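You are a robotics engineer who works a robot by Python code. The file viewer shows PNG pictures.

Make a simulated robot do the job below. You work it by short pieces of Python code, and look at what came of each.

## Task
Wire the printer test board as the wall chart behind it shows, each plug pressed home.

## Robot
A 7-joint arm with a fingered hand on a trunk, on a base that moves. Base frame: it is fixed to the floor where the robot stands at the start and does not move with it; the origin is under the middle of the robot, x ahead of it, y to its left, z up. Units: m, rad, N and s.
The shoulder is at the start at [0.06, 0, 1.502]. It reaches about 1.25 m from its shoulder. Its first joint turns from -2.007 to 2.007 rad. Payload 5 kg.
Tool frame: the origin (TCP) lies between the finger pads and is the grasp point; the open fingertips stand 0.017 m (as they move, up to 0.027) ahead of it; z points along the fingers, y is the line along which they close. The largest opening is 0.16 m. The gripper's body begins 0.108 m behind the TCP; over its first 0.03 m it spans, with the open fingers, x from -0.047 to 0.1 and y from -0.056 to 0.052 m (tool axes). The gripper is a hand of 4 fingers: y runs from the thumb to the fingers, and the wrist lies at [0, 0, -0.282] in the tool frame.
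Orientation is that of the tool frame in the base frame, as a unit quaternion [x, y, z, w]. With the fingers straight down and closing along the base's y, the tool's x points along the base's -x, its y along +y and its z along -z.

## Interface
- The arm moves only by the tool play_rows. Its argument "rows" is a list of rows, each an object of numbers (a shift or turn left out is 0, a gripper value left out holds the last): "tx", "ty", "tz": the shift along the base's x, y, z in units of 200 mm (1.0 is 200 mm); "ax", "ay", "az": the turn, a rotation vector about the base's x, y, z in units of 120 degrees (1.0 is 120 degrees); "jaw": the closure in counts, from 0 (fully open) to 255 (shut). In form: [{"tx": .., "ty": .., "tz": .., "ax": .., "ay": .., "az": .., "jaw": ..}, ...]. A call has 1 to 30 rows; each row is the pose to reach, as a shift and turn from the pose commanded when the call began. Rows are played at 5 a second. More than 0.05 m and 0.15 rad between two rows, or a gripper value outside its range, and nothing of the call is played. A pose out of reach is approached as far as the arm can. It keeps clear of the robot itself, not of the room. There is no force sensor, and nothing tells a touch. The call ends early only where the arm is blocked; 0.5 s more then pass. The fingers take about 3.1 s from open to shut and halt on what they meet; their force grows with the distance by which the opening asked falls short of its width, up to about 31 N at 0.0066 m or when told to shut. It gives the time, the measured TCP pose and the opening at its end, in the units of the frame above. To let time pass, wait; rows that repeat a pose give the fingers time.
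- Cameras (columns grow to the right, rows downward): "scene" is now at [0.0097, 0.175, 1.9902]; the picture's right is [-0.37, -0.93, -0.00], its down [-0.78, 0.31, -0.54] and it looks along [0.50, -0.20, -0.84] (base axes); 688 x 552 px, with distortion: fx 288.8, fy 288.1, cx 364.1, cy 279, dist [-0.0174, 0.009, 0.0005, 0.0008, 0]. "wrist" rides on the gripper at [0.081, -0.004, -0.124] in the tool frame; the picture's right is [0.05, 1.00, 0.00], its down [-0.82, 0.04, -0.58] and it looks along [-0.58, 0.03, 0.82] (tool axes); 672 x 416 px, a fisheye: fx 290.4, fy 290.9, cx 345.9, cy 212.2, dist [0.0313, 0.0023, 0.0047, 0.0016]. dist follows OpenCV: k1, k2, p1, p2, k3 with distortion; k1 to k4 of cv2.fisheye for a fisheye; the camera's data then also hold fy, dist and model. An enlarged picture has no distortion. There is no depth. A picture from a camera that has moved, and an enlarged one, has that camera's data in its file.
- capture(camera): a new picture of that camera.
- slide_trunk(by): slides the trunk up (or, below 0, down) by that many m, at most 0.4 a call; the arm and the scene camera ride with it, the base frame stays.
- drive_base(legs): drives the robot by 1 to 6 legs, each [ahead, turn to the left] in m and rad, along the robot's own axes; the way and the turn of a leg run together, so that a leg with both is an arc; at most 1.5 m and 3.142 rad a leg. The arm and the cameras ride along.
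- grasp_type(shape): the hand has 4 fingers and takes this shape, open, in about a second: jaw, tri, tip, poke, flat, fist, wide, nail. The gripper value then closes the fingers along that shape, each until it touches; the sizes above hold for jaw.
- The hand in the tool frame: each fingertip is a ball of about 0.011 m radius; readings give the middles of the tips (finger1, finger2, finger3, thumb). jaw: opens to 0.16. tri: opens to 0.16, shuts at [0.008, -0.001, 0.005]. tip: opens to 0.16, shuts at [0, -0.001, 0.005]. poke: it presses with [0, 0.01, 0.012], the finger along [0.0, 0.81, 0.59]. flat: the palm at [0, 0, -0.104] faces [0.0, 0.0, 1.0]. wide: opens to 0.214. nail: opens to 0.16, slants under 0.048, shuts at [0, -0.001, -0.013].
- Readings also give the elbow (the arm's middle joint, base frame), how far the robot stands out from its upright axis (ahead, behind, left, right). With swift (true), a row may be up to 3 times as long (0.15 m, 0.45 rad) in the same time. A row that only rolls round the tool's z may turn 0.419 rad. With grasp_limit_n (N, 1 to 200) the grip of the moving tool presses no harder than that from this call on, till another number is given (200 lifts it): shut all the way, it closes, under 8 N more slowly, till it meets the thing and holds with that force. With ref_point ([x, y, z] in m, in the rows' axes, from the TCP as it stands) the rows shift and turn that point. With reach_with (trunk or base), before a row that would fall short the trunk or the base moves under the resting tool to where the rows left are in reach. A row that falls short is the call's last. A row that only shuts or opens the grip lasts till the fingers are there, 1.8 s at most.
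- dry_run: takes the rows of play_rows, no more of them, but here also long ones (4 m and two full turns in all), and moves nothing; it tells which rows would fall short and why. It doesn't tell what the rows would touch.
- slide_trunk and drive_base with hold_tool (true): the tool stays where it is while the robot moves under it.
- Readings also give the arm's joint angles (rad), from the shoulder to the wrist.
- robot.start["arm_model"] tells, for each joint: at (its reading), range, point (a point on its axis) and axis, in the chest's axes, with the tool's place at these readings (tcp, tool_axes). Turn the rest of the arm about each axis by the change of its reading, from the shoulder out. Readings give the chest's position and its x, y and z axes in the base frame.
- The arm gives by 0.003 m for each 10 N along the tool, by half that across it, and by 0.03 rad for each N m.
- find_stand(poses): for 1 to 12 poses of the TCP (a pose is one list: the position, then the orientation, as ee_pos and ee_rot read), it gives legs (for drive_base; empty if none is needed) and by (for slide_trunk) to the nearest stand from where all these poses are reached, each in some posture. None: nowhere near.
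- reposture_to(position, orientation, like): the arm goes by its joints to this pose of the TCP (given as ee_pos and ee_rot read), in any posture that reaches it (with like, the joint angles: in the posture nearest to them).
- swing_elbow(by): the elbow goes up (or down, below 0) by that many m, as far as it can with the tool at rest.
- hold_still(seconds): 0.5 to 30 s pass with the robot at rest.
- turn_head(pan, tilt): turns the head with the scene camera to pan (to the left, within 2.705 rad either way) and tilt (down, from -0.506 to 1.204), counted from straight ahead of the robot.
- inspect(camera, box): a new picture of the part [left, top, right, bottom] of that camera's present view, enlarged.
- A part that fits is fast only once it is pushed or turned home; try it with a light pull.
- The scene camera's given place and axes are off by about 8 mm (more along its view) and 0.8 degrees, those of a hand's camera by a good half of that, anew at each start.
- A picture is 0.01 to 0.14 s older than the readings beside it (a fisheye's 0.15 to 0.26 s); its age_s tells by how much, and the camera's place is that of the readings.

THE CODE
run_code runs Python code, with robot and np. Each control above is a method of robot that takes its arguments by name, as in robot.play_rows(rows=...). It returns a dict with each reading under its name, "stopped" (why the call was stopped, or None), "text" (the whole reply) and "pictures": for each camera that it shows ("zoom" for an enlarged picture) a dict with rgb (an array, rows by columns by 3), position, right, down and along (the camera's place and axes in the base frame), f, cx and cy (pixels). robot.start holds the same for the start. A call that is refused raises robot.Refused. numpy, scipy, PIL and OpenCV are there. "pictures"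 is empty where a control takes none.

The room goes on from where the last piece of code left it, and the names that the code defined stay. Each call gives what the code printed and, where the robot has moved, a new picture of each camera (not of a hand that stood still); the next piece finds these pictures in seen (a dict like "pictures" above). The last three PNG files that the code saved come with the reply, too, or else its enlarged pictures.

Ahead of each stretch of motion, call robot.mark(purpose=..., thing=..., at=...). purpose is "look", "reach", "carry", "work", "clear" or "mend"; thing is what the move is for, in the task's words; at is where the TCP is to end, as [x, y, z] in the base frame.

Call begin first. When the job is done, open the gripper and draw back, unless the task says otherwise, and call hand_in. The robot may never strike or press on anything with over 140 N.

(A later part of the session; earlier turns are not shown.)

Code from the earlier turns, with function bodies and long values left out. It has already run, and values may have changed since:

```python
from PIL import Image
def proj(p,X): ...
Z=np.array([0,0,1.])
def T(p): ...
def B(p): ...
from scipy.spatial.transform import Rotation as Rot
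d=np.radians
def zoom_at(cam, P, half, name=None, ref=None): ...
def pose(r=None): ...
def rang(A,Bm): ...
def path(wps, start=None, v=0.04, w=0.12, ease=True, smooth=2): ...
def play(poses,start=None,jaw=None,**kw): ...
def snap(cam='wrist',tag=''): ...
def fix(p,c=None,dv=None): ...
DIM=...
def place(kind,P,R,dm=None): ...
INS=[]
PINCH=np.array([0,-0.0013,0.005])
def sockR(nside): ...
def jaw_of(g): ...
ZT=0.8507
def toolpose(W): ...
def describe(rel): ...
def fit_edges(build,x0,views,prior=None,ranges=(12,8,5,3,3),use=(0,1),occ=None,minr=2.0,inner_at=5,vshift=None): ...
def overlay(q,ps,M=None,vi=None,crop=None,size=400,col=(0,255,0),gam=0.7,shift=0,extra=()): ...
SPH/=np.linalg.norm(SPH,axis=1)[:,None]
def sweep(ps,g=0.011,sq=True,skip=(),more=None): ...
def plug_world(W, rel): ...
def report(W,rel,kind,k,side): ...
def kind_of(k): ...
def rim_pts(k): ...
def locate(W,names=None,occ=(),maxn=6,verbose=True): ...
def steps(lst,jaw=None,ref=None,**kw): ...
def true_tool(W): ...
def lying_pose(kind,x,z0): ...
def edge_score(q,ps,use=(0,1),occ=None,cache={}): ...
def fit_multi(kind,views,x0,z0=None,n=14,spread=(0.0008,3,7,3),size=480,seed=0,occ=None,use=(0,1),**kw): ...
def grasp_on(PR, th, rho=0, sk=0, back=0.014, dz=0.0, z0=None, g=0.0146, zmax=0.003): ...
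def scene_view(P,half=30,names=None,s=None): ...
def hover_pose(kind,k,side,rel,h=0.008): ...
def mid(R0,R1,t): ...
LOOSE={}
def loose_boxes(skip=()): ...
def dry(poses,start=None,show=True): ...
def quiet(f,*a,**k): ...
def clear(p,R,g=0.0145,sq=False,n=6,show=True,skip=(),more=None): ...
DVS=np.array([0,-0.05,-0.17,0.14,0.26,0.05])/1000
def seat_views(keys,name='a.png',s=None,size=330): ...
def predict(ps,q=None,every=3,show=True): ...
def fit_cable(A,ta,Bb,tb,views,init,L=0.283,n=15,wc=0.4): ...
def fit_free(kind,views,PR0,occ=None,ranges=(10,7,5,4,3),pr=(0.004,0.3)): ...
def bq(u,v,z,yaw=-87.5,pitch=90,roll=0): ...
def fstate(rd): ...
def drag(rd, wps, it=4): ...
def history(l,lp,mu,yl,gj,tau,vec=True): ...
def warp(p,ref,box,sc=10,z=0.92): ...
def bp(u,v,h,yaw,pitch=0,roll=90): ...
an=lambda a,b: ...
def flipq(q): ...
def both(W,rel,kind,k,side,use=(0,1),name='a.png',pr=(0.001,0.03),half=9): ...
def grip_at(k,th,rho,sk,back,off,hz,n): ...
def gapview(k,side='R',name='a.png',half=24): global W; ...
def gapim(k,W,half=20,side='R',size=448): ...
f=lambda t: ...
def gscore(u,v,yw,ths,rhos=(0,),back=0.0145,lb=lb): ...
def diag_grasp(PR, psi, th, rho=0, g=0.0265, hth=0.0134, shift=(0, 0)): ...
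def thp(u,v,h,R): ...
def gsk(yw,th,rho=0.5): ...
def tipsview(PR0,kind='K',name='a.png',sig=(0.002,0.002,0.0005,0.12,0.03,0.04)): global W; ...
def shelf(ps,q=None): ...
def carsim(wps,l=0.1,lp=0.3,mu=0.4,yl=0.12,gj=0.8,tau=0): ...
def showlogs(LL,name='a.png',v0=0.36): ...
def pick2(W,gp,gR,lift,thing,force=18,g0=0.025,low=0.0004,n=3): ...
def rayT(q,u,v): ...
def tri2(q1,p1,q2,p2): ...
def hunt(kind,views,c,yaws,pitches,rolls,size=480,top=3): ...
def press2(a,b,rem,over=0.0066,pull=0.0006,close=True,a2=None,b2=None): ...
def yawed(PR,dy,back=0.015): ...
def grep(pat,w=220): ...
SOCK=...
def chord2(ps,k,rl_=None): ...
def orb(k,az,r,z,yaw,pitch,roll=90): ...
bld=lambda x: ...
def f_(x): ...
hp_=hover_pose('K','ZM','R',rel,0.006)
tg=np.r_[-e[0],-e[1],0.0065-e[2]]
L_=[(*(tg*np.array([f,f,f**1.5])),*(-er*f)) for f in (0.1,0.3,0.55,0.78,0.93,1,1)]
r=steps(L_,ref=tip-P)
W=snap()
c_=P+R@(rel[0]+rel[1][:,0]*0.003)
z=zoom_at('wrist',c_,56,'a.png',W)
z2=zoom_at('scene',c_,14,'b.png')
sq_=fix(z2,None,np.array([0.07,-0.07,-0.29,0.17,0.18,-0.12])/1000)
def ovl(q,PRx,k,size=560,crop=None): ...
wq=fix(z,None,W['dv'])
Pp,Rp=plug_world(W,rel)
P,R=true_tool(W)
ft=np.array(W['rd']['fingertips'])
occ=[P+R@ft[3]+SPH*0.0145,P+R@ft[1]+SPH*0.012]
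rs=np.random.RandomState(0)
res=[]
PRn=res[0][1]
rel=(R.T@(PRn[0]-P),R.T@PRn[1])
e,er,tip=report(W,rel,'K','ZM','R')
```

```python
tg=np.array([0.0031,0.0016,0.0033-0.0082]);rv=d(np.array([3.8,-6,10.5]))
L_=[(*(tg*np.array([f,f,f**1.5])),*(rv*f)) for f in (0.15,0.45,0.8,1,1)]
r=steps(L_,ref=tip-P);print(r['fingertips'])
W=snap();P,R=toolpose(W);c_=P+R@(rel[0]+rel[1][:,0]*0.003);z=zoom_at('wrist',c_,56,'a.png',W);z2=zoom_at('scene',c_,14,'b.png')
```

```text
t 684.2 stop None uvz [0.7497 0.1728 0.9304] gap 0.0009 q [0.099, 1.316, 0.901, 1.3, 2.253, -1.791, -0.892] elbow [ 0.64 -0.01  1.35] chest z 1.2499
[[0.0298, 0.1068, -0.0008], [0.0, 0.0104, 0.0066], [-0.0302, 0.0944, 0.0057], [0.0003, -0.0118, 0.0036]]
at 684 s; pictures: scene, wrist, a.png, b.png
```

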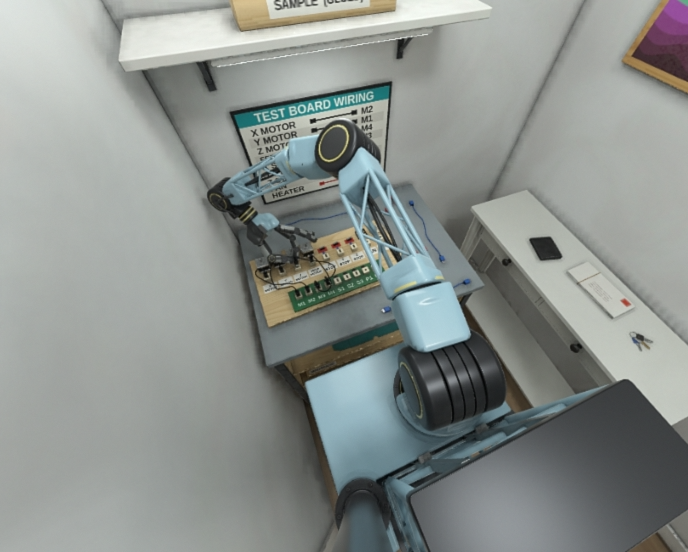

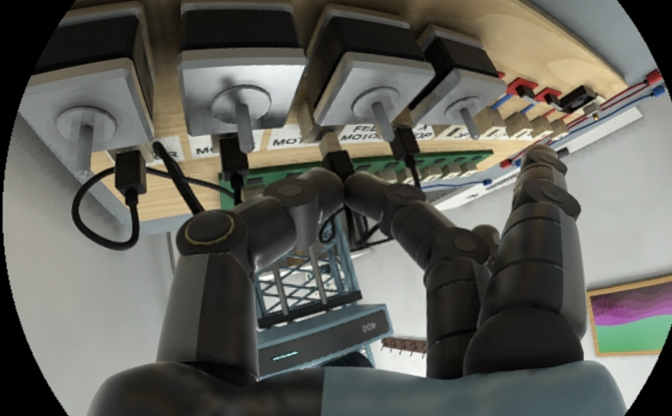

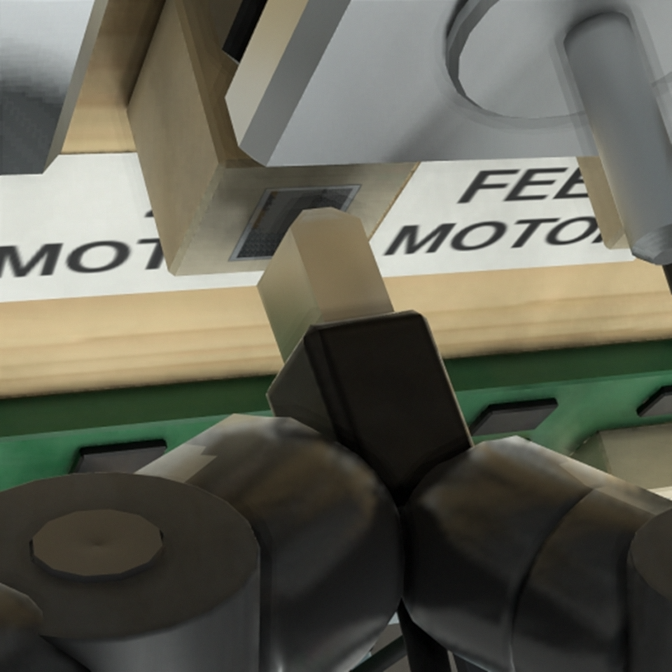

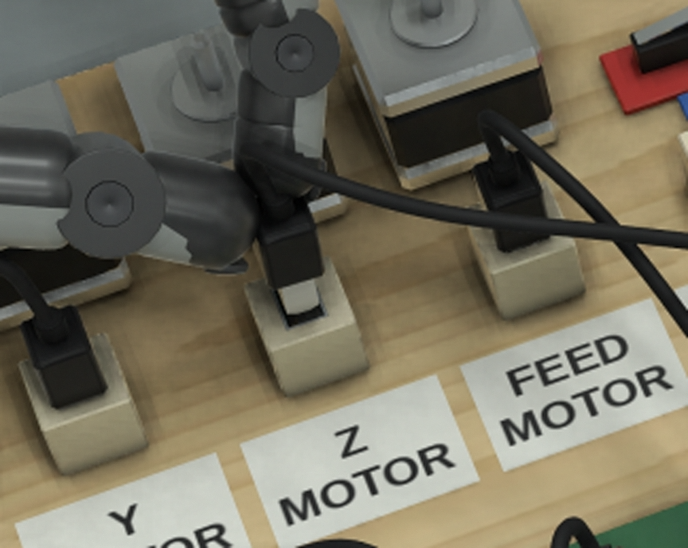

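```python
def rim_fit(q,k,uv):
    # small image shift so that the modelled mouth lies on the seen one
    c=proj(q,B(SOCK[k]));return c,np.array(uv)-c
sq_=fix(z2,None,np.array([0.07,-0.07,-0.29,0.17,0.18,-0.12])/1000)
W['dv']=np.zeros(6);wq=fix(z,None,W['dv'])
Pp,Rp=plug_world(W,rel);P,R=true_tool(W);ft=np.array(W['rd']['fingertips']);occ=[P+R@ft[3]+SPH*0.0145,P+R@ft[1]+SPH*0.012]
PRf=quiet(fit_free,'K',[sq_,wq],(Pp,Rp),occ=occ,ranges=(14,10,7,5,3))
print(np.round((T(PRf[0]+PRf[1][:,0]*0.0118)-SOCK['ZM'])*1000,1),np.round(np.degrees(T(Rot.from_matrix(PRf[1]@sockR('R').T).as_rotvec())),1))
def ovl(q,PRx,k,size=560,crop=None,kind='K'):
    Rs=sockR('R');hw,hh=DIM[kind][4]/2+0.0004,DIM[kind][5]/2+0.0004
    rim=np.array([B(SOCK[k])+Rs[:,1]*a*hw+Rs[:,2]*b*hh for a,b in((1,1),(1,-1),(-1,-1),(-1,1))])
    return overlay(q,place(kind,*PRx),size=size,gam=0.55,extra=[rim],crop=crop)
Image.fromarray(np.hstack([ovl(q,PRf,'ZM') for q in (sq_,wq)])).save('a.png')
```

```text
[-0.4 -0.3  3.5] [ 2.9  0.2 -1.7]
at 684 s; pictures: a.png
```

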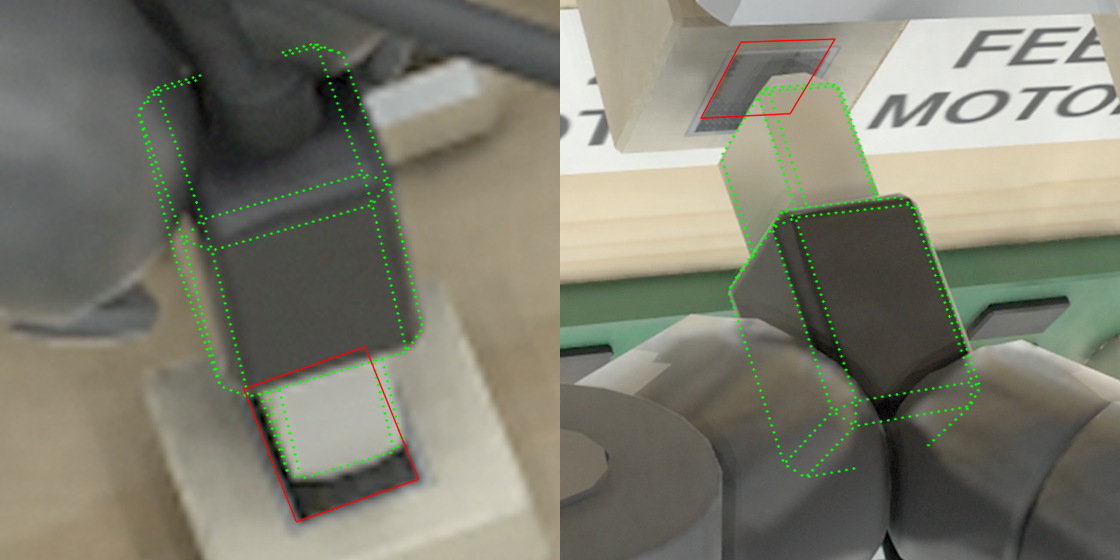

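```python
rel=(R.T@(PRf[0]-P),R.T@PRf[1]);tip=PRf[0]+PRf[1][:,0]*0.0118
robot.mark(purpose='work',thing='Z MOTOR plug into its socket',at=list(P-Z*0.01))
r=steps([(0,0,-0.002),(0,0,-0.0045),(0,0,-0.0075),(0,0,-0.0105),(0,0,-0.0105)]);print(r['fingertips'])
W=snap();P,R=toolpose(W);c_=P+R@(rel[0]+rel[1][:,0]*0.003);z=zoom_at('wrist',c_,56,'a.png',W);z2=zoom_at('scene',c_,14,'b.png')
```

```text
t 685.6 stop None uvz [0.7501 0.1734 0.921 ] gap 0.0008 q [0.098, 1.328, 0.895, 1.293, 2.248, -1.784, -0.894] elbow [ 0.64 -0.01  1.34] chest z 1.2499
[[0.0298, 0.1068, -0.0008], [0.0, 0.0104, 0.0066], [-0.0302, 0.0959, 0.0057], [0.0005, -0.0118, 0.0027]]
at 686 s; pictures: scene, wrist, a.png, b.png
```

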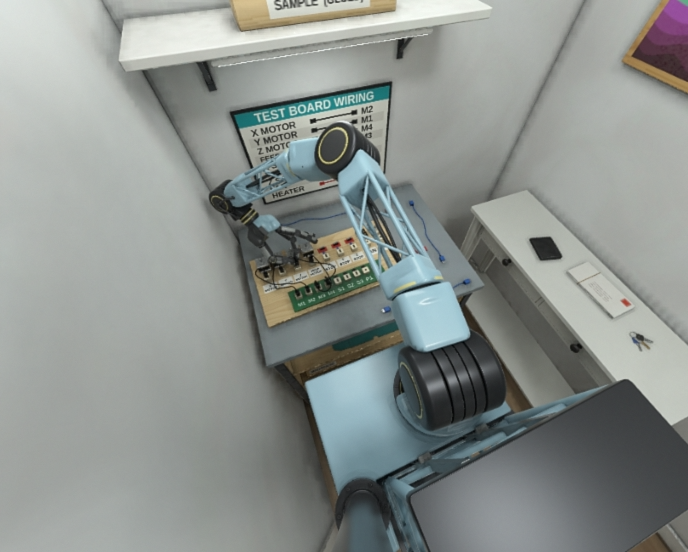

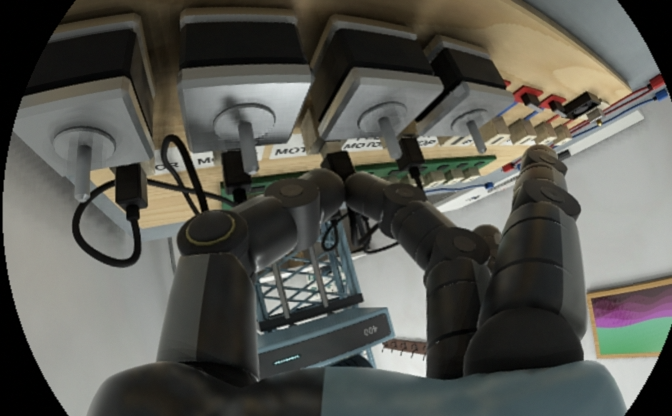

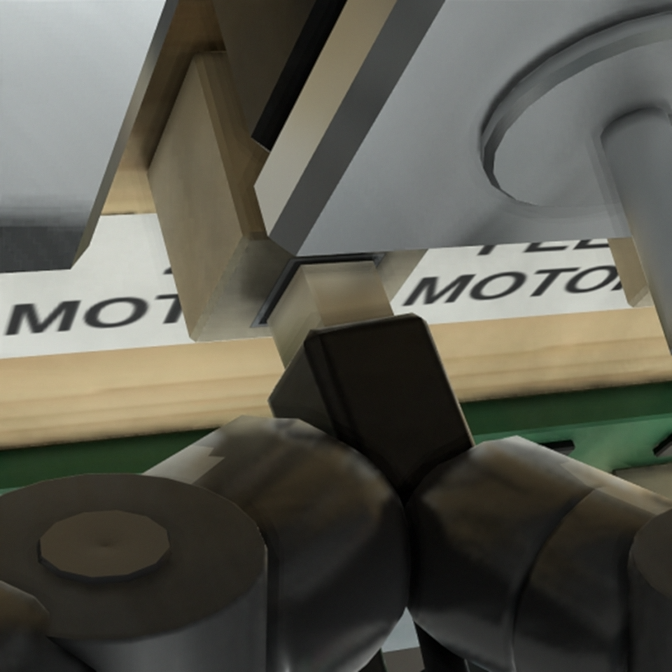

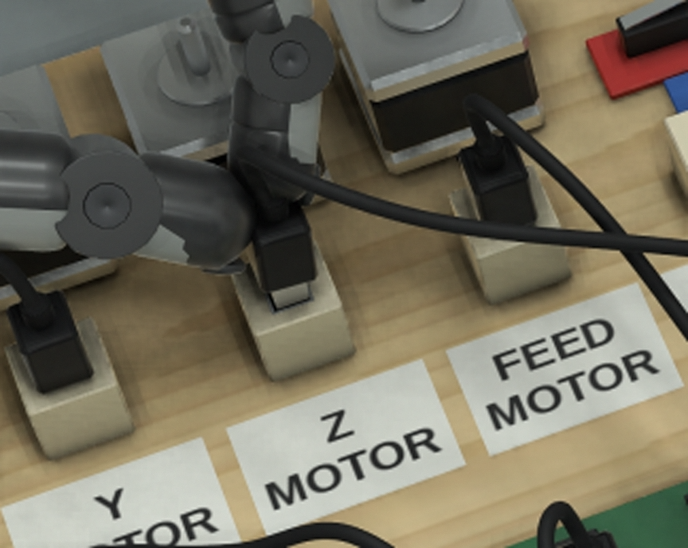

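```python
sq_=fix(z2,None,np.array([0.07,-0.07,-0.29,0.17,0.18,-0.12])/1000)
locate(W,['XM','ZM','XS','YS','M3','M2'][1:4]) if False else None
W['dv']=np.zeros(6);P,R=true_tool(W);print('pinch',np.round((T(P+R@PINCH)-SOCK['ZM'])*1000,1))
g2=grip_at('ZM',35,0,0,0.015,0.0012,0.0055,sockR('R')[:,1]);print('target pinch',np.round((T(g2[0]+g2[1]@PINCH)-SOCK['ZM'])*1000,1),np.degrees(rang(R,g2[1])))
pc0=P+R@PINCH;pc1=g2[0]+g2[1]@PINCH
def at_pinch(c,R_): return c-R_@PINCH,R_
seq=[(0,0.10,0.004,0.0),(0.0,0.32,0.011,0.0005),(0.05,0.56,0.018,0.001),(0.2,0.8,0.023,0.001),(0.5,1,0.023,0),(0.85,1,0.023,0),(1,1,0.0215,0),(1,1,0.0215,0)]
ps=[at_pinch(pc0+(pc1-pc0)*a+Z*up+B([0,-0.0018,0])*min(1,b*2)*(1-a),mid(R,g2[1],b)) for a,b,g,up in seq]
for (p_,R_),s4 in zip(ps,seq): clear(p_,R_,s4[2],s4[2]<0.012,skip=('ZM',),n=3)
clear(g2[0]-Z*0.0055,g2[1],0.012,True,skip=('ZM',));print(dry(ps,(P,R)))
```

```text
pinch [ 7.1  3.  31.1]
target pinch [ 1.2  0.  20.5] 26.43382520865217
   [(5.6, 'thm', 'bootYM'), (8.3, 'thdip', 'plugYM'), (11.3, 'f1dip', 'shaftFM')]
   [(8.4, 'thdip', 'bootYM'), (9.6, 'thdip', 'plugYM'), (10.3, 'f1dip', 'shaftFM')]
   [(9.7, 'thdip', 'bootYM'), (11.6, 'thdip', 'plugYM'), (20.8, 'thdip', 'motYM')]
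   [(10.1, 'thd', 'bootYM'), (11.2, 'thd', 'plugYM'), (17.4, 'f2tip', 'plugFM')]
   [(10.5, 'thd', 'bootYM'), (10.6, 'thd', 'plugYM'), (12.2, 'f2dip', 'bootFM')]
   [(8.6, 'thdip', 'bootYM'), (8.8, 'thd', 'plugYM'), (9.2, 'f2dip', 'bootFM')]
   [(8.1, 'thdip', 'bootYM'), (8.6, 'thdip', 'plugYM'), (8.7, 'f2dip', 'bootFM')]
   [(8.1, 'thdip', 'bootYM'), (8.6, 'thdip', 'plugYM'), (8.7, 'f2dip', 'bootFM')]
   [(0.4, 'f1dip', 'motFM'), (5.2, 'f1tip', 'XS'), (8.2, 'f1tip', 'board'), (8.4, 'f1dip', 'leverXS'), (8.9, 'thdip', 'plugYM'), (9.6, 'f2dip', 'plugFM')]
True
at 686 s; pictures: scene, wrist
```

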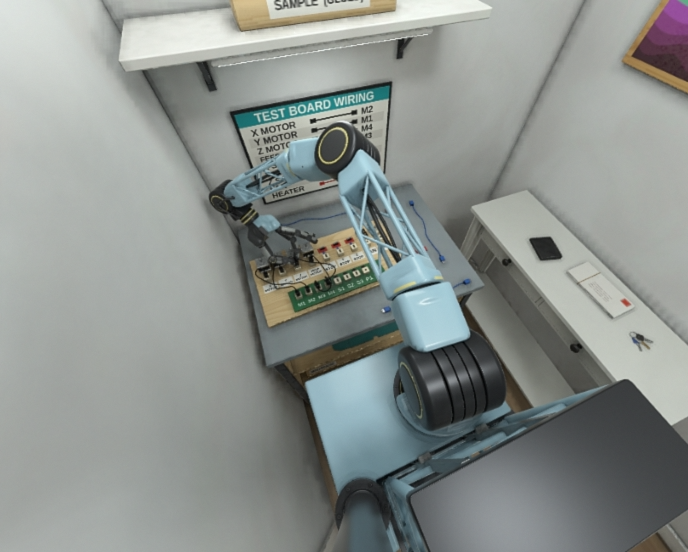

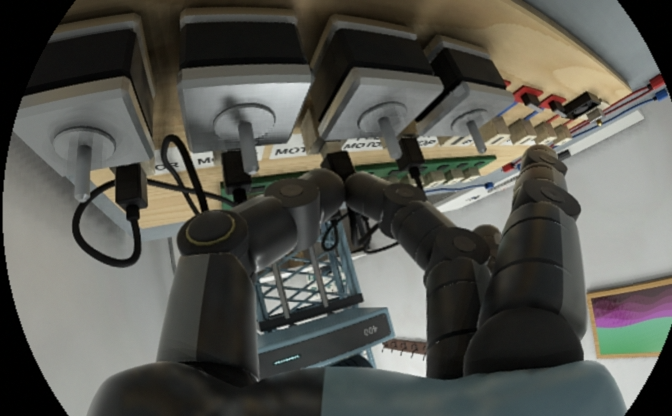

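```python
pc0=P+R@PINCH-Z*0.002;g2=grip_at('ZM',35,0,0,0.015,0.0012,0.004,sockR('R')[:,1]);pc1=g2[0]+g2[1]@PINCH
seq=[(0,0.0,0.0,0.0),(0,0.05,0.010,0.0),(0.0,0.22,0.017,0.0),(0.03,0.5,0.021,0.0005),(0.15,0.78,0.023,0.001),(0.45,1,0.023,0),(0.85,1,0.023,0),(1,1,0.023,0),(1,1,0.023,0)]
ps=[at_pinch(pc0+(pc1-pc0)*a+Z*up+B([0,-0.0018,0])*min(1,b*2)*(1-a),mid(R,g2[1],b)) for a,b,g,up in seq]
robot.mark(purpose='mend',thing='Z MOTOR plug, grip anew in its middle',at=list(g2[0]))
r=play(ps,(P,R),[255]+[jaw_of(s4[2]) for s4 in seq[1:]]);print(r['fingertips'])
W=snap();locate(W);P,R=true_tool(W);print('pinch',np.round((T(P+R@PINCH)-SOCK['ZM'])*1000,1))
c_=B(SOCK['ZM'])+Z*0.012;z=zoom_at('wrist',c_,56,None,W);sq_=quiet(scene_view,c_,12);wq=fix(z,None,W['dv'])
ft=np.array(W['rd']['fingertips']);occ=[P+R@ft[3]+SPH*0.0145,P+R@ft[1]+SPH*0.012]
PRf=quiet(fit_free,'K',[sq_,wq],(B(SOCK['ZM'])+Z*0.004,sockR('R')),occ=occ,ranges=(20,14,10,7,5,3),use=(0,)) if False else quiet(fit_free,'K',[sq_,wq],(B(SOCK['ZM'])+Z*0.004,sockR('R')),occ=occ,ranges=(20,14,10,7,5,3))
print(np.round((T(PRf[0])-SOCK['ZM'])*1000,1),np.round(np.degrees(T(Rot.from_matrix(PRf[1]@sockR('R').T).as_rotvec())),1))
Image.fromarray(np.hstack([ovl(q,PRf,'ZM') for q in (sq_,wq)])).save('a.png')
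```

```text
t 687.6 stop None uvz [0.7423 0.1681 0.9086] gap 0.0228 q [0.349, 1.337, 1.018, 1.428, 2.388, -1.504, -0.813] elbow [ 0.63 -0.13  1.34] chest z 1.2499
 err mm [-2.   0.5 -1.9] rot [ 0.0001  0.0048 -0.0004]
[[0.0309, 0.1251, -0.0146], [0.0002, 0.0215, 0.0059], [-0.0296, 0.1247, -0.0154], [0.0008, -0.0238, 0.0038]]
cam  ZM:15/0.04 XS:31/0.04 ZS:19/0.08 dv [-1.08 -0.12  0.48 -0.49 -0.57  2.54] sd [0.25 0.31 0.26]
pinch [ 0.7  1.4 17.5]
[-1.  -0.6  6.2] [2.9 2.4 0.1]
at 688 s; pictures: scene, wrist, a.png
```

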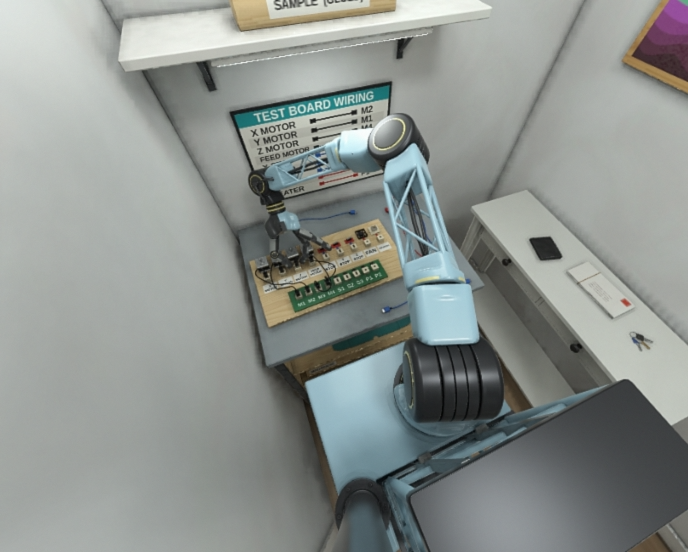

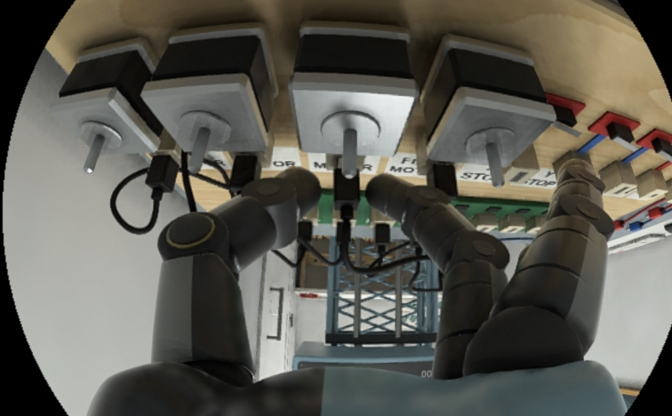

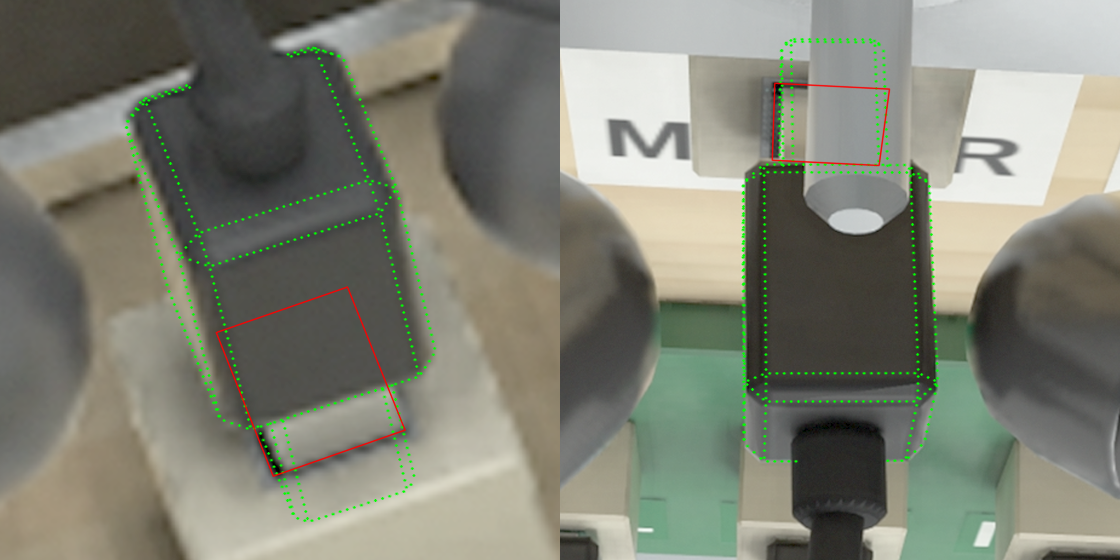

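```python
def press3(a,b,z0,rem,over=0.007,pull=0.0004,a2=None,b2=None,g=0.021):
    a2=a if a2 is None else a2;b2=b if b2 is None else b2
    L=([(a,b,z0,jaw_of(g))] if abs(z0)>0.001 else [])+[(a,b,z0,255),(a,b,z0-0.0003,255),(a,b,z0-0.0006,255)]+[(a2,b2,z0+z,255) for z in(-rem*0.45,-rem*0.9,-rem-over*0.6,-rem-over,-rem-over,-rem-over*0.5,-rem+pull,-rem+pull)]
    return steps(L,grasp_limit_n=31)
def seatfit(k,hz=0.0,name='a.png',side='R',names=None):
    global W
    kd=kind_of(k);W=snap();locate(W,names);P,R=true_tool(W);print('pinch',np.round((T(P+R@PINCH)-SOCK[k])*1000,1))
    c_=B(SOCK[k])+Z*0.012;wq=fix(zoom_at('wrist',c_,56,None,W),None,W['dv']);sq_=quiet(scene_view,c_,12)
    ft=np.array(W['rd']['fingertips']);occ=[P+R@ft[3]+SPH*0.0145,P+R@ft[1]+SPH*0.012]
    PR0=(B(SOCK[k])+Z*hz,sockR(side));bld=lambda x:(PR0[0]+x[:3],Rot.from_rotvec(x[3:]).as_matrix()@PR0[1])
    x,sd,M,rms=fit_edges(lambda x:place(kd,*bld(x)),np.zeros(6),[sq_,wq],prior=lambda x:np.r_[x[:3]/[0.0007,0.0007,0.004],x[3:]/0.05],ranges=(16,12,8,5,4,3),occ=occ,use=(0,));PRf=bld(x)
    print('front-socket',np.round((T(PRf[0])-SOCK[k])*1000,1),'rot',np.round(np.degrees(T(x[3:])),1),'rms %.2f'%rms)
    Image.fromarray(np.hstack([ovl(q,PRf,k,kind=kd) for q in (sq_,wq)])).save(name);return PRf
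robot.mark(purpose='work',thing='Z MOTOR plug, press home',at=list(P-Z*0.0035))
r=press3(0,-0.0015,0.0024,0.0059,over=0.0072,pull=0.0002,a2=0.0004,b2=-0.0012);print(r['fingertips'])
PRf=seatfit('ZM')
```

```text
t 690.8 stop None uvz [0.7424 0.1677 0.9021] gap 0.0098 q [0.351, 1.342, 1.014, 1.428, 2.384, -1.499, -0.817] elbow [ 0.62 -0.13  1.34] chest z 1.2492
[[0.0297, 0.0954, 0.0044], [0.0001, 0.0147, 0.0061], [-0.0305, 0.0953, 0.0036], [-0.0003, -0.015, 0.0031]]
cam  ZM:9/0.16 ZS:19/0.04 dv [ 0.1  -0.15 -0.37  0.07  0.37  0.21] sd [0.31 0.48 0.44]
pinch [ 0.1 -0.2 12. ]
front-socket [-1.  -0.5 -0.3] rot [2.7 3.6 1.9] rms 0.72
at 691 s; pictures: scene, wrist, a.png
```

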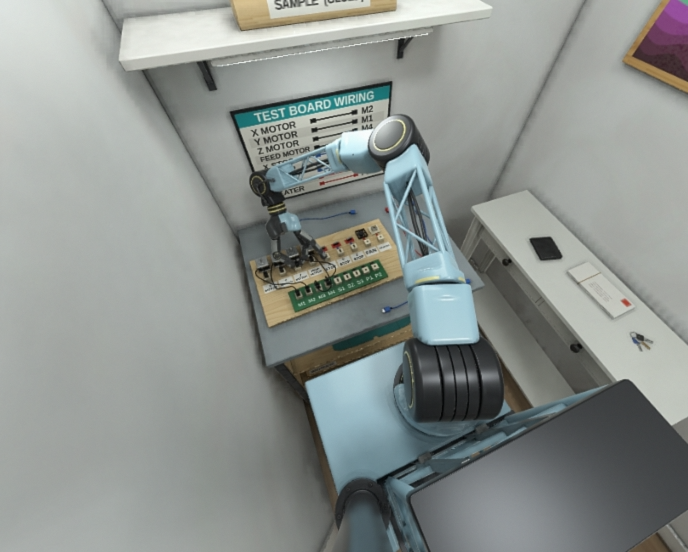

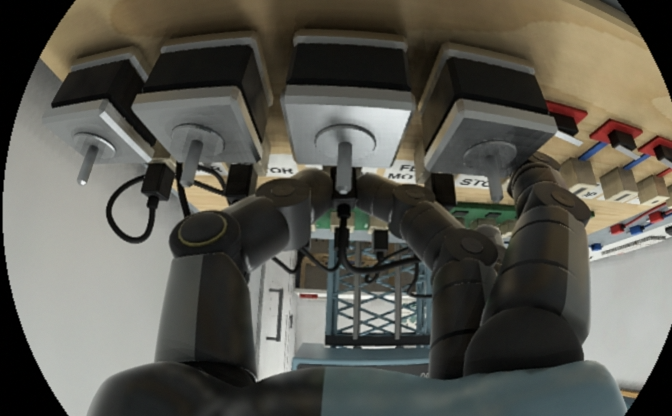

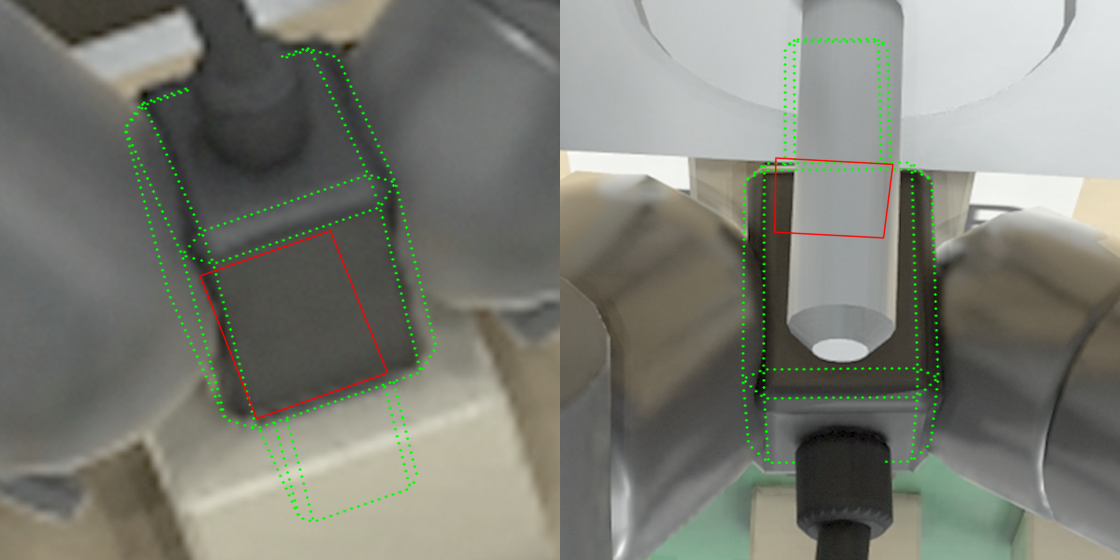

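```python
seat_views(['YM','ZM','FM','M4'],'a.png')
sv=quiet(scene_view,B([0.70,0.10,0.92]),45);Image.fromarray(sv['rgb']).save('b.png')
wz=fix(zoom_at('wrist',B([0.70,0.09,0.93]),130,'c.png',W),None,W['dv'])
```

```text
at 691 s; pictures: a.png, b.png, c.png
```

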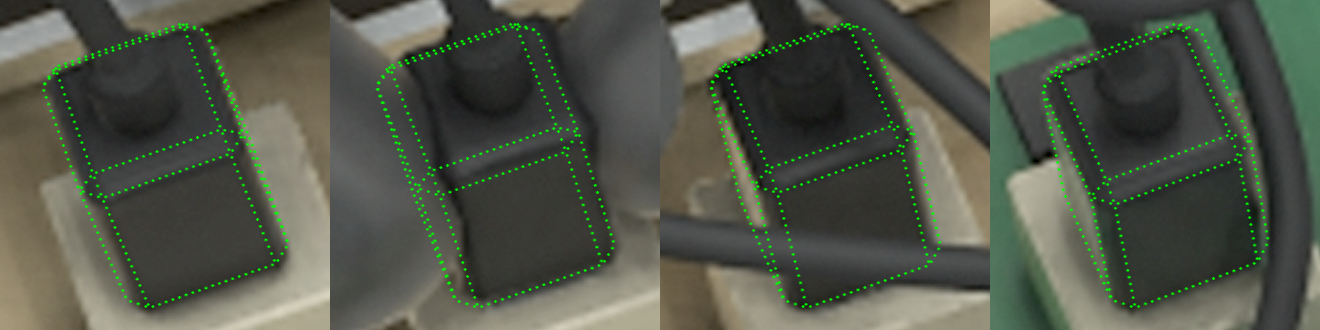

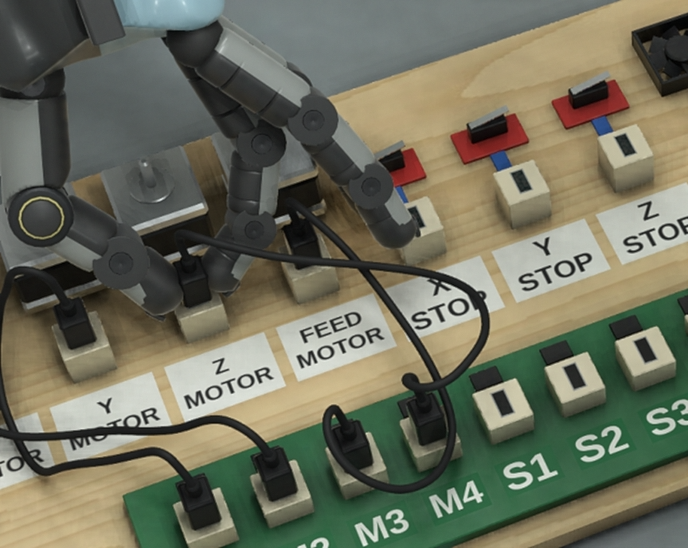

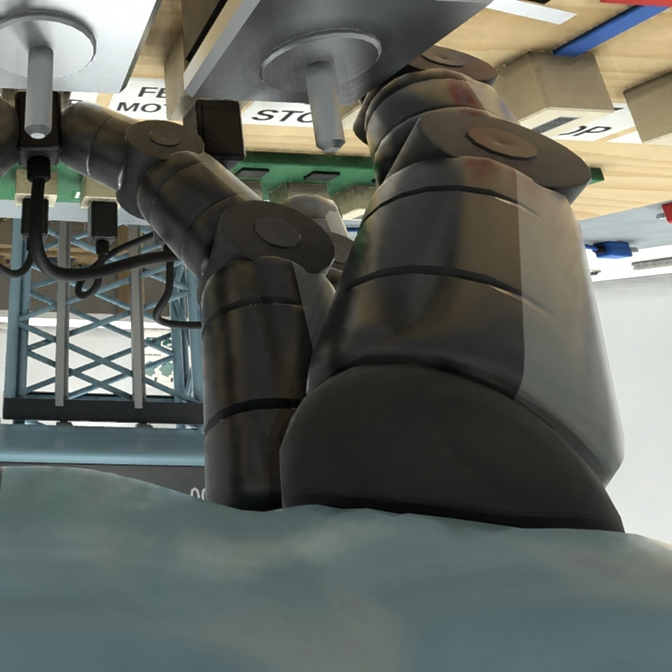

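```python
p0,R0=pose();bt=-R0[:,2]
f=lambda t:(p0+bt*0.06*t+Z*0.03*t**1.2,R0)
ps=[f(0),f(0.03),f(0.15),f(0.42),f(0.75),f(0.95),f(1)];st=(p0+Z*0.0015,R0)
INS.append('ZM');sweep(ps[2:],0.02,False);shelf(ps);print(dry(ps,st))
robot.mark(purpose='clear',thing='Z MOTOR plug',at=list(ps[-1][0]))
r=play(ps,st,[jaw_of(0.019)]*4+[jaw_of(0.026)]*3)
W=snap();locate(W);seat_views(['YM','ZM','FM','M4'],'a.png')
sv=quiet(scene_view,B([0.69,0.10,0.92]),40);Image.fromarray(sv['rgb']).save('b.png')
wz=fix(zoom_at('wrist',B([0.69,0.11,0.92]),90,'c.png',W),None,W['dv'])
```

```text
min clearance [((2.4, 'thtip', 'plugZM'), 0), ((12.8, 'thtip', 'bootZM'), 1), ((33.1, 'wj', 'backwall'), 4)]
  shelf (with 5 cm for brackets) 0.065  left wall 0.137
True
t 692.7 stop None uvz [0.7792 0.1695 0.9816] gap 0.027 q [0.33, 1.281, 1.063, 1.326, 2.435, -1.628, -0.845] elbow [ 0.62 -0.12  1.37] chest z 1.2495
 err mm [2.1 0.7 0.5] rot [-0.0017 -0.0021  0.0006]
cam  XS:28/0.06 YS:20/0.02 ZS:22/0.03 dv [-0.91 -0.47 -0.19  0.02 -1.11  0.67] sd [0.32 0.46 0.53]
at 693 s; pictures: scene, wrist, a.png, b.png, c.png
```

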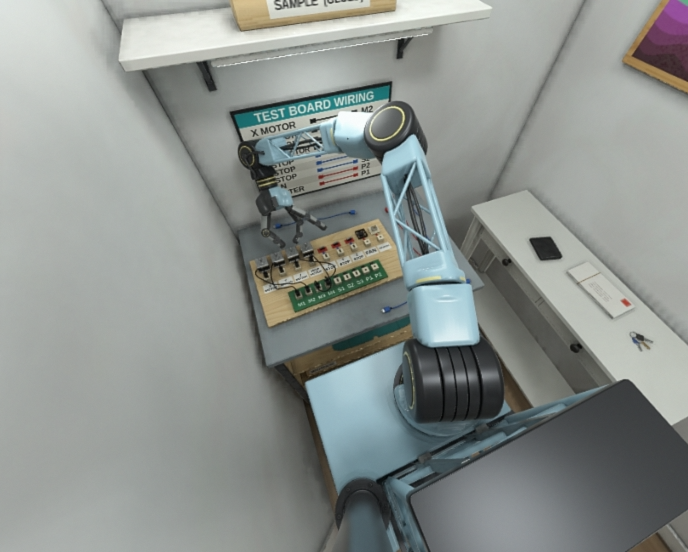

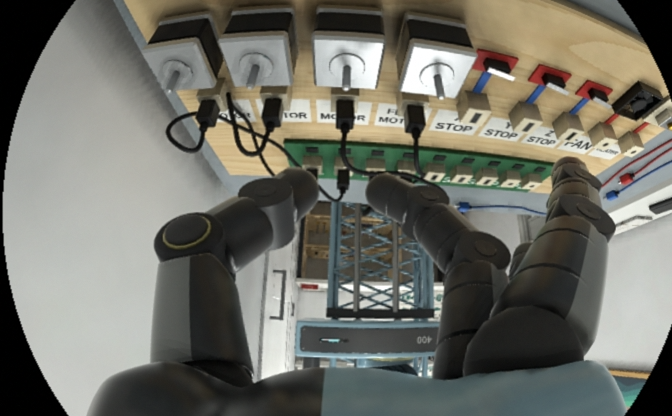

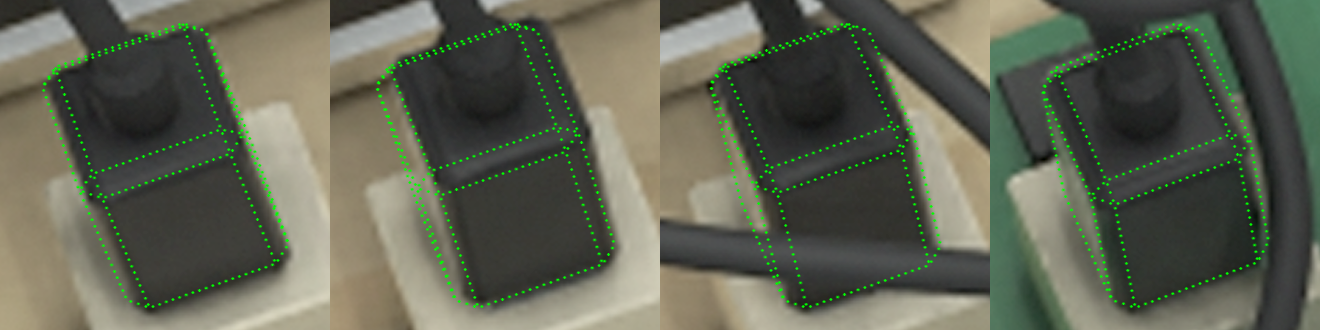

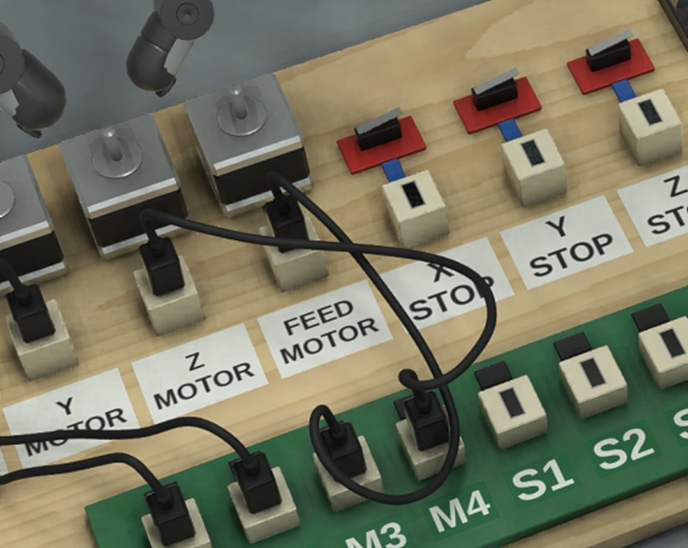

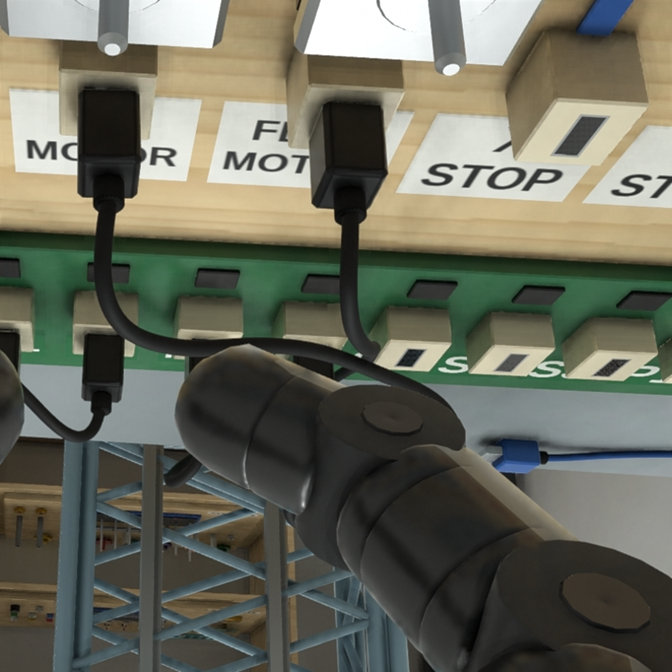

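```python
Image.fromarray(np.vstack([np.hstack([gapim(k,W,20,size=560) for k in ks]) for ks in (('XM','YM'),('ZM','FM'))])).save('a.png')
for k in ('XM','YM','ZM','FM'):
    c_=B(SOCK[k])+Z*0.010;wq=fix(zoom_at('wrist',c_,32,None,W),None,W['dv']);sq_=fix(zoom_at('scene',c_,10,None,None),None,DVS)
    PR0=(B(SOCK[k]),sockR('R'));bld=lambda x:(PR0[0]+x[:3],Rot.from_rotvec(x[3:]).as_matrix()@PR0[1])
    x,sd,M,rms=fit_edges(lambda x:place('K',*bld(x)),np.zeros(6),[sq_,wq],prior=lambda x:np.r_[x[:3]/[0.001,0.001,0.002],x[3:]/0.05],ranges=(12,8,5,4,3),use=(0,))
    print(k,'front-socket',np.round(T(x[:3])*1000,2),'rot',np.round(np.degrees(T(x[3:])),1),'rms %.2f'%rms)
```

```text
XM front-socket [ 1.14  0.63 -0.12] rot [-2.4 -4.6  1.4] rms 0.71
YM front-socket [ 0.08  0.81 -0.58] rot [-0.5 -4.3 -0.2] rms 0.61
ZM front-socket [ 0.32 -0.09 -0.9 ] rot [ 2.2 -5.5  0.3] rms 0.65
FM front-socket [ 0.67  0.34 -0.36] rot [ 1.1 -2.1 -1.3] rms 0.68
at 693 s; pictures: a.png
```

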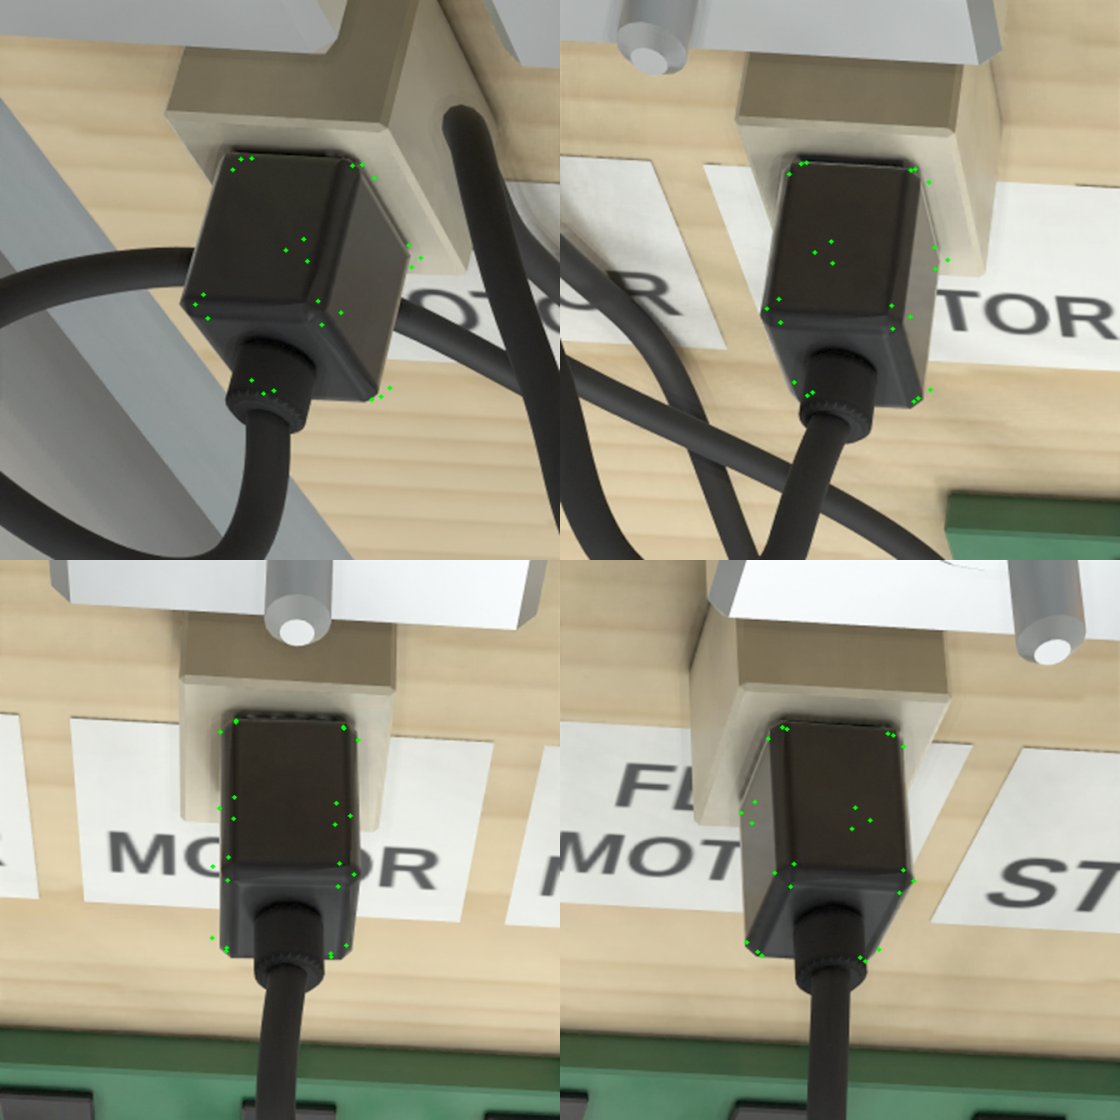

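```python
ptsS=[(425,385),(455,372),(480,345),(491,310),(482,280),(455,261),(410,251),(350,247),(290,242),(230,232),(180,221),(408,377)]
ptsW=[(103,260),(108,305),(130,338),(170,350),(250,345),(310,350),(370,372),(420,393),(455,415)]
A_=SOCK['M4']+[0,0,0.026];B_=SOCK['ZM']+[0,0,0.026]
init=[A_,(0.62,0.092,0.935),(0.615,0.07,0.945),(0.635,0.048,0.945),(0.665,0.05,0.94),(0.69,0.09,0.935),(0.715,0.14,0.935),(0.735,0.165,0.935),B_]
CK3=fit_cable(A_,Z,B_,-Z,[(sv,ptsS),(wz,ptsW)],init,n=19);print(np.round(CK3,3))
s=snap('scene');sB=scene_view(B([0.462,-0.385,0.858]),9,s=s);sB2=fix(zoom_at('scene',B([0.458,-0.06,0.858]),9,None,s),None,DVS)
xB,PRB,im=fit_multi('B',[sB],LOOSE['B0R'][1],ZT,n=6)
xL,PRL,im2=fit_multi('B',[sB2],np.array([0.458,-0.055,0,d(88),0,0]),ZT,n=8,spread=(0.002,5,3,3))
Image.fromarray(np.hstack([im,im2])).save('a.png')
```

```text
cost 14.2
[[0.626 0.089 0.913]
 [0.626 0.092 0.929]
 [0.616 0.09  0.94 ]
 [0.609 0.08  0.95 ]
 [0.613 0.066 0.956]
 [0.626 0.057 0.955]
 [0.64  0.053 0.95 ]
 [0.654 0.053 0.942]
 [0.668 0.057 0.935]
 [0.68  0.065 0.931]
 [0.688 0.079 0.929]
 [0.695 0.093 0.929]
 [0.703 0.107 0.928]
 [0.71  0.121 0.93 ]
 [0.716 0.135 0.934]
 [0.722 0.148 0.94 ]
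 [0.729 0.162 0.94 ]
 [0.738 0.168 0.929]
 [0.74  0.169 0.913]]
scene ['XS', 'YS', 'ZS', 'FAN', 'HEAT', 'S1', 'S2', 'S3', 'P1', 'P2'] [-0.03 -0.   -0.24  0.18  0.17 -0.15]
scores [(273, [-89.0, 2.0, 1.0]), (272, [-89.0, 1.0, -0.0]), (271, [-89.0, 1.0, 0.0]), (266, [-88.0, 7.0, 2.0])]
front [ 0.4619 -0.3915  0.8578] yaw,pitch,roll [-88.9   2.1   0.6] lift 0.0
scores [(189, [83.0, -4.0, -1.0]), (187, [83.0, -3.0, -1.0]), (182, [81.0, 0.0, -0.0]), (173, [85.0, 0.0, 1.0])]
front [ 0.4565 -0.0532  0.8592] yaw,pitch,roll [83.5 -4.  -1.3] lift -0.0
at 693 s; pictures: a.png
```

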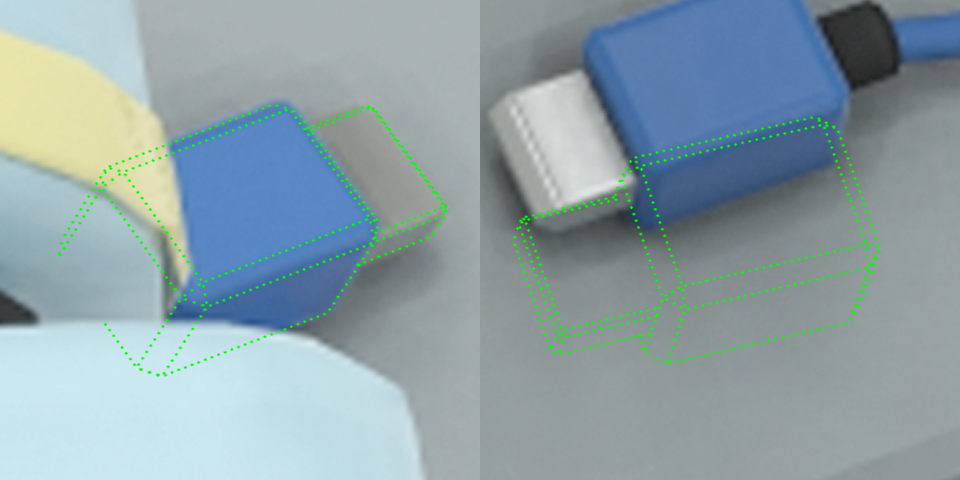

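```python
xB=np.array([0.4619,-0.3912,0,d(-89.5),0,0]);PRB=lying_pose('B',xB,ZT)
gp,gR=grasp_on(PRB,d(35),0,0,back=0.0125,g=0.0148);rel=(gR.T@(PRB[0]-gp),gR.T@PRB[1])
clear(gp,gR,0.024,False,more=loose_boxes(('B0R',)))
w=[bq(0.735,0.09,1.04,-18,62),bq(0.62,-0.12,1.05,-62,45),bq(0.495,-0.33,0.965,-86,14),(gp+Z*0.02,gR)]
ps=path(w,v=0.045,w=0.135);ps+=[ps[-1]];sweep(ps,0.026,False,more=loose_boxes());predict(ps,every=4);shelf(ps);print(dry(ps),len(ps))
```

```text
pinch over axis mm 5.3, finger3 over table mm -12.5, hand elevation 35
   [(0.1, 'thtip', 'table'), (1.2, 'f2tip', 'table'), (31.5, 'f3pip', 'table'), (40.0, 'thpip', 'B2Nb'), (43.9, 'body', 'table'), (45.3, 'thpip', 'B2N')]
  min clearance [((12.9, 'thtip', 'B0R'), 20), ((12.9, 'thtip', 'B0R'), 21), ((22.4, 'f2tip', 'B0R'), 19)]
0 [ 0.36  1.24  1.07  1.38  2.43 -1.58 -0.8 ] [ 0.61 -0.13  1.39] 
4 [ 0.67  0.9   1.14  1.88  2.32 -1.11 -0.44] [ 0.49 -0.22  1.55] 
8 [ 0.9   0.62  1.08  2.18  2.28 -0.83 -0.04] [ 0.37 -0.21  1.64] 
12 [ 0.98  0.38  0.86  2.41  2.02 -0.63  0.42] [ 0.3  -0.16  1.7 ] 
16 [ 0.92  0.61  0.6   2.56  1.23 -0.96  1.31] [ 0.36 -0.24  1.64] 
20 [ 0.83  1.02  0.37  2.48  0.95 -1.4   1.66] [ 0.46 -0.32  1.48] 
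21 [ 0.83  1.02  0.37  2.48  0.95 -1.4   1.66] [ 0.46 -0.32  1.48] 
  elbow max v -0.13 max u 0.61  min q6 -1.58  q7 -0.80..1.66  q5 0.95..2.43
  shelf (with 5 cm for brackets) 0.028  left wall 0.145
True 22
at 693 s; pictures: scene, wrist
```

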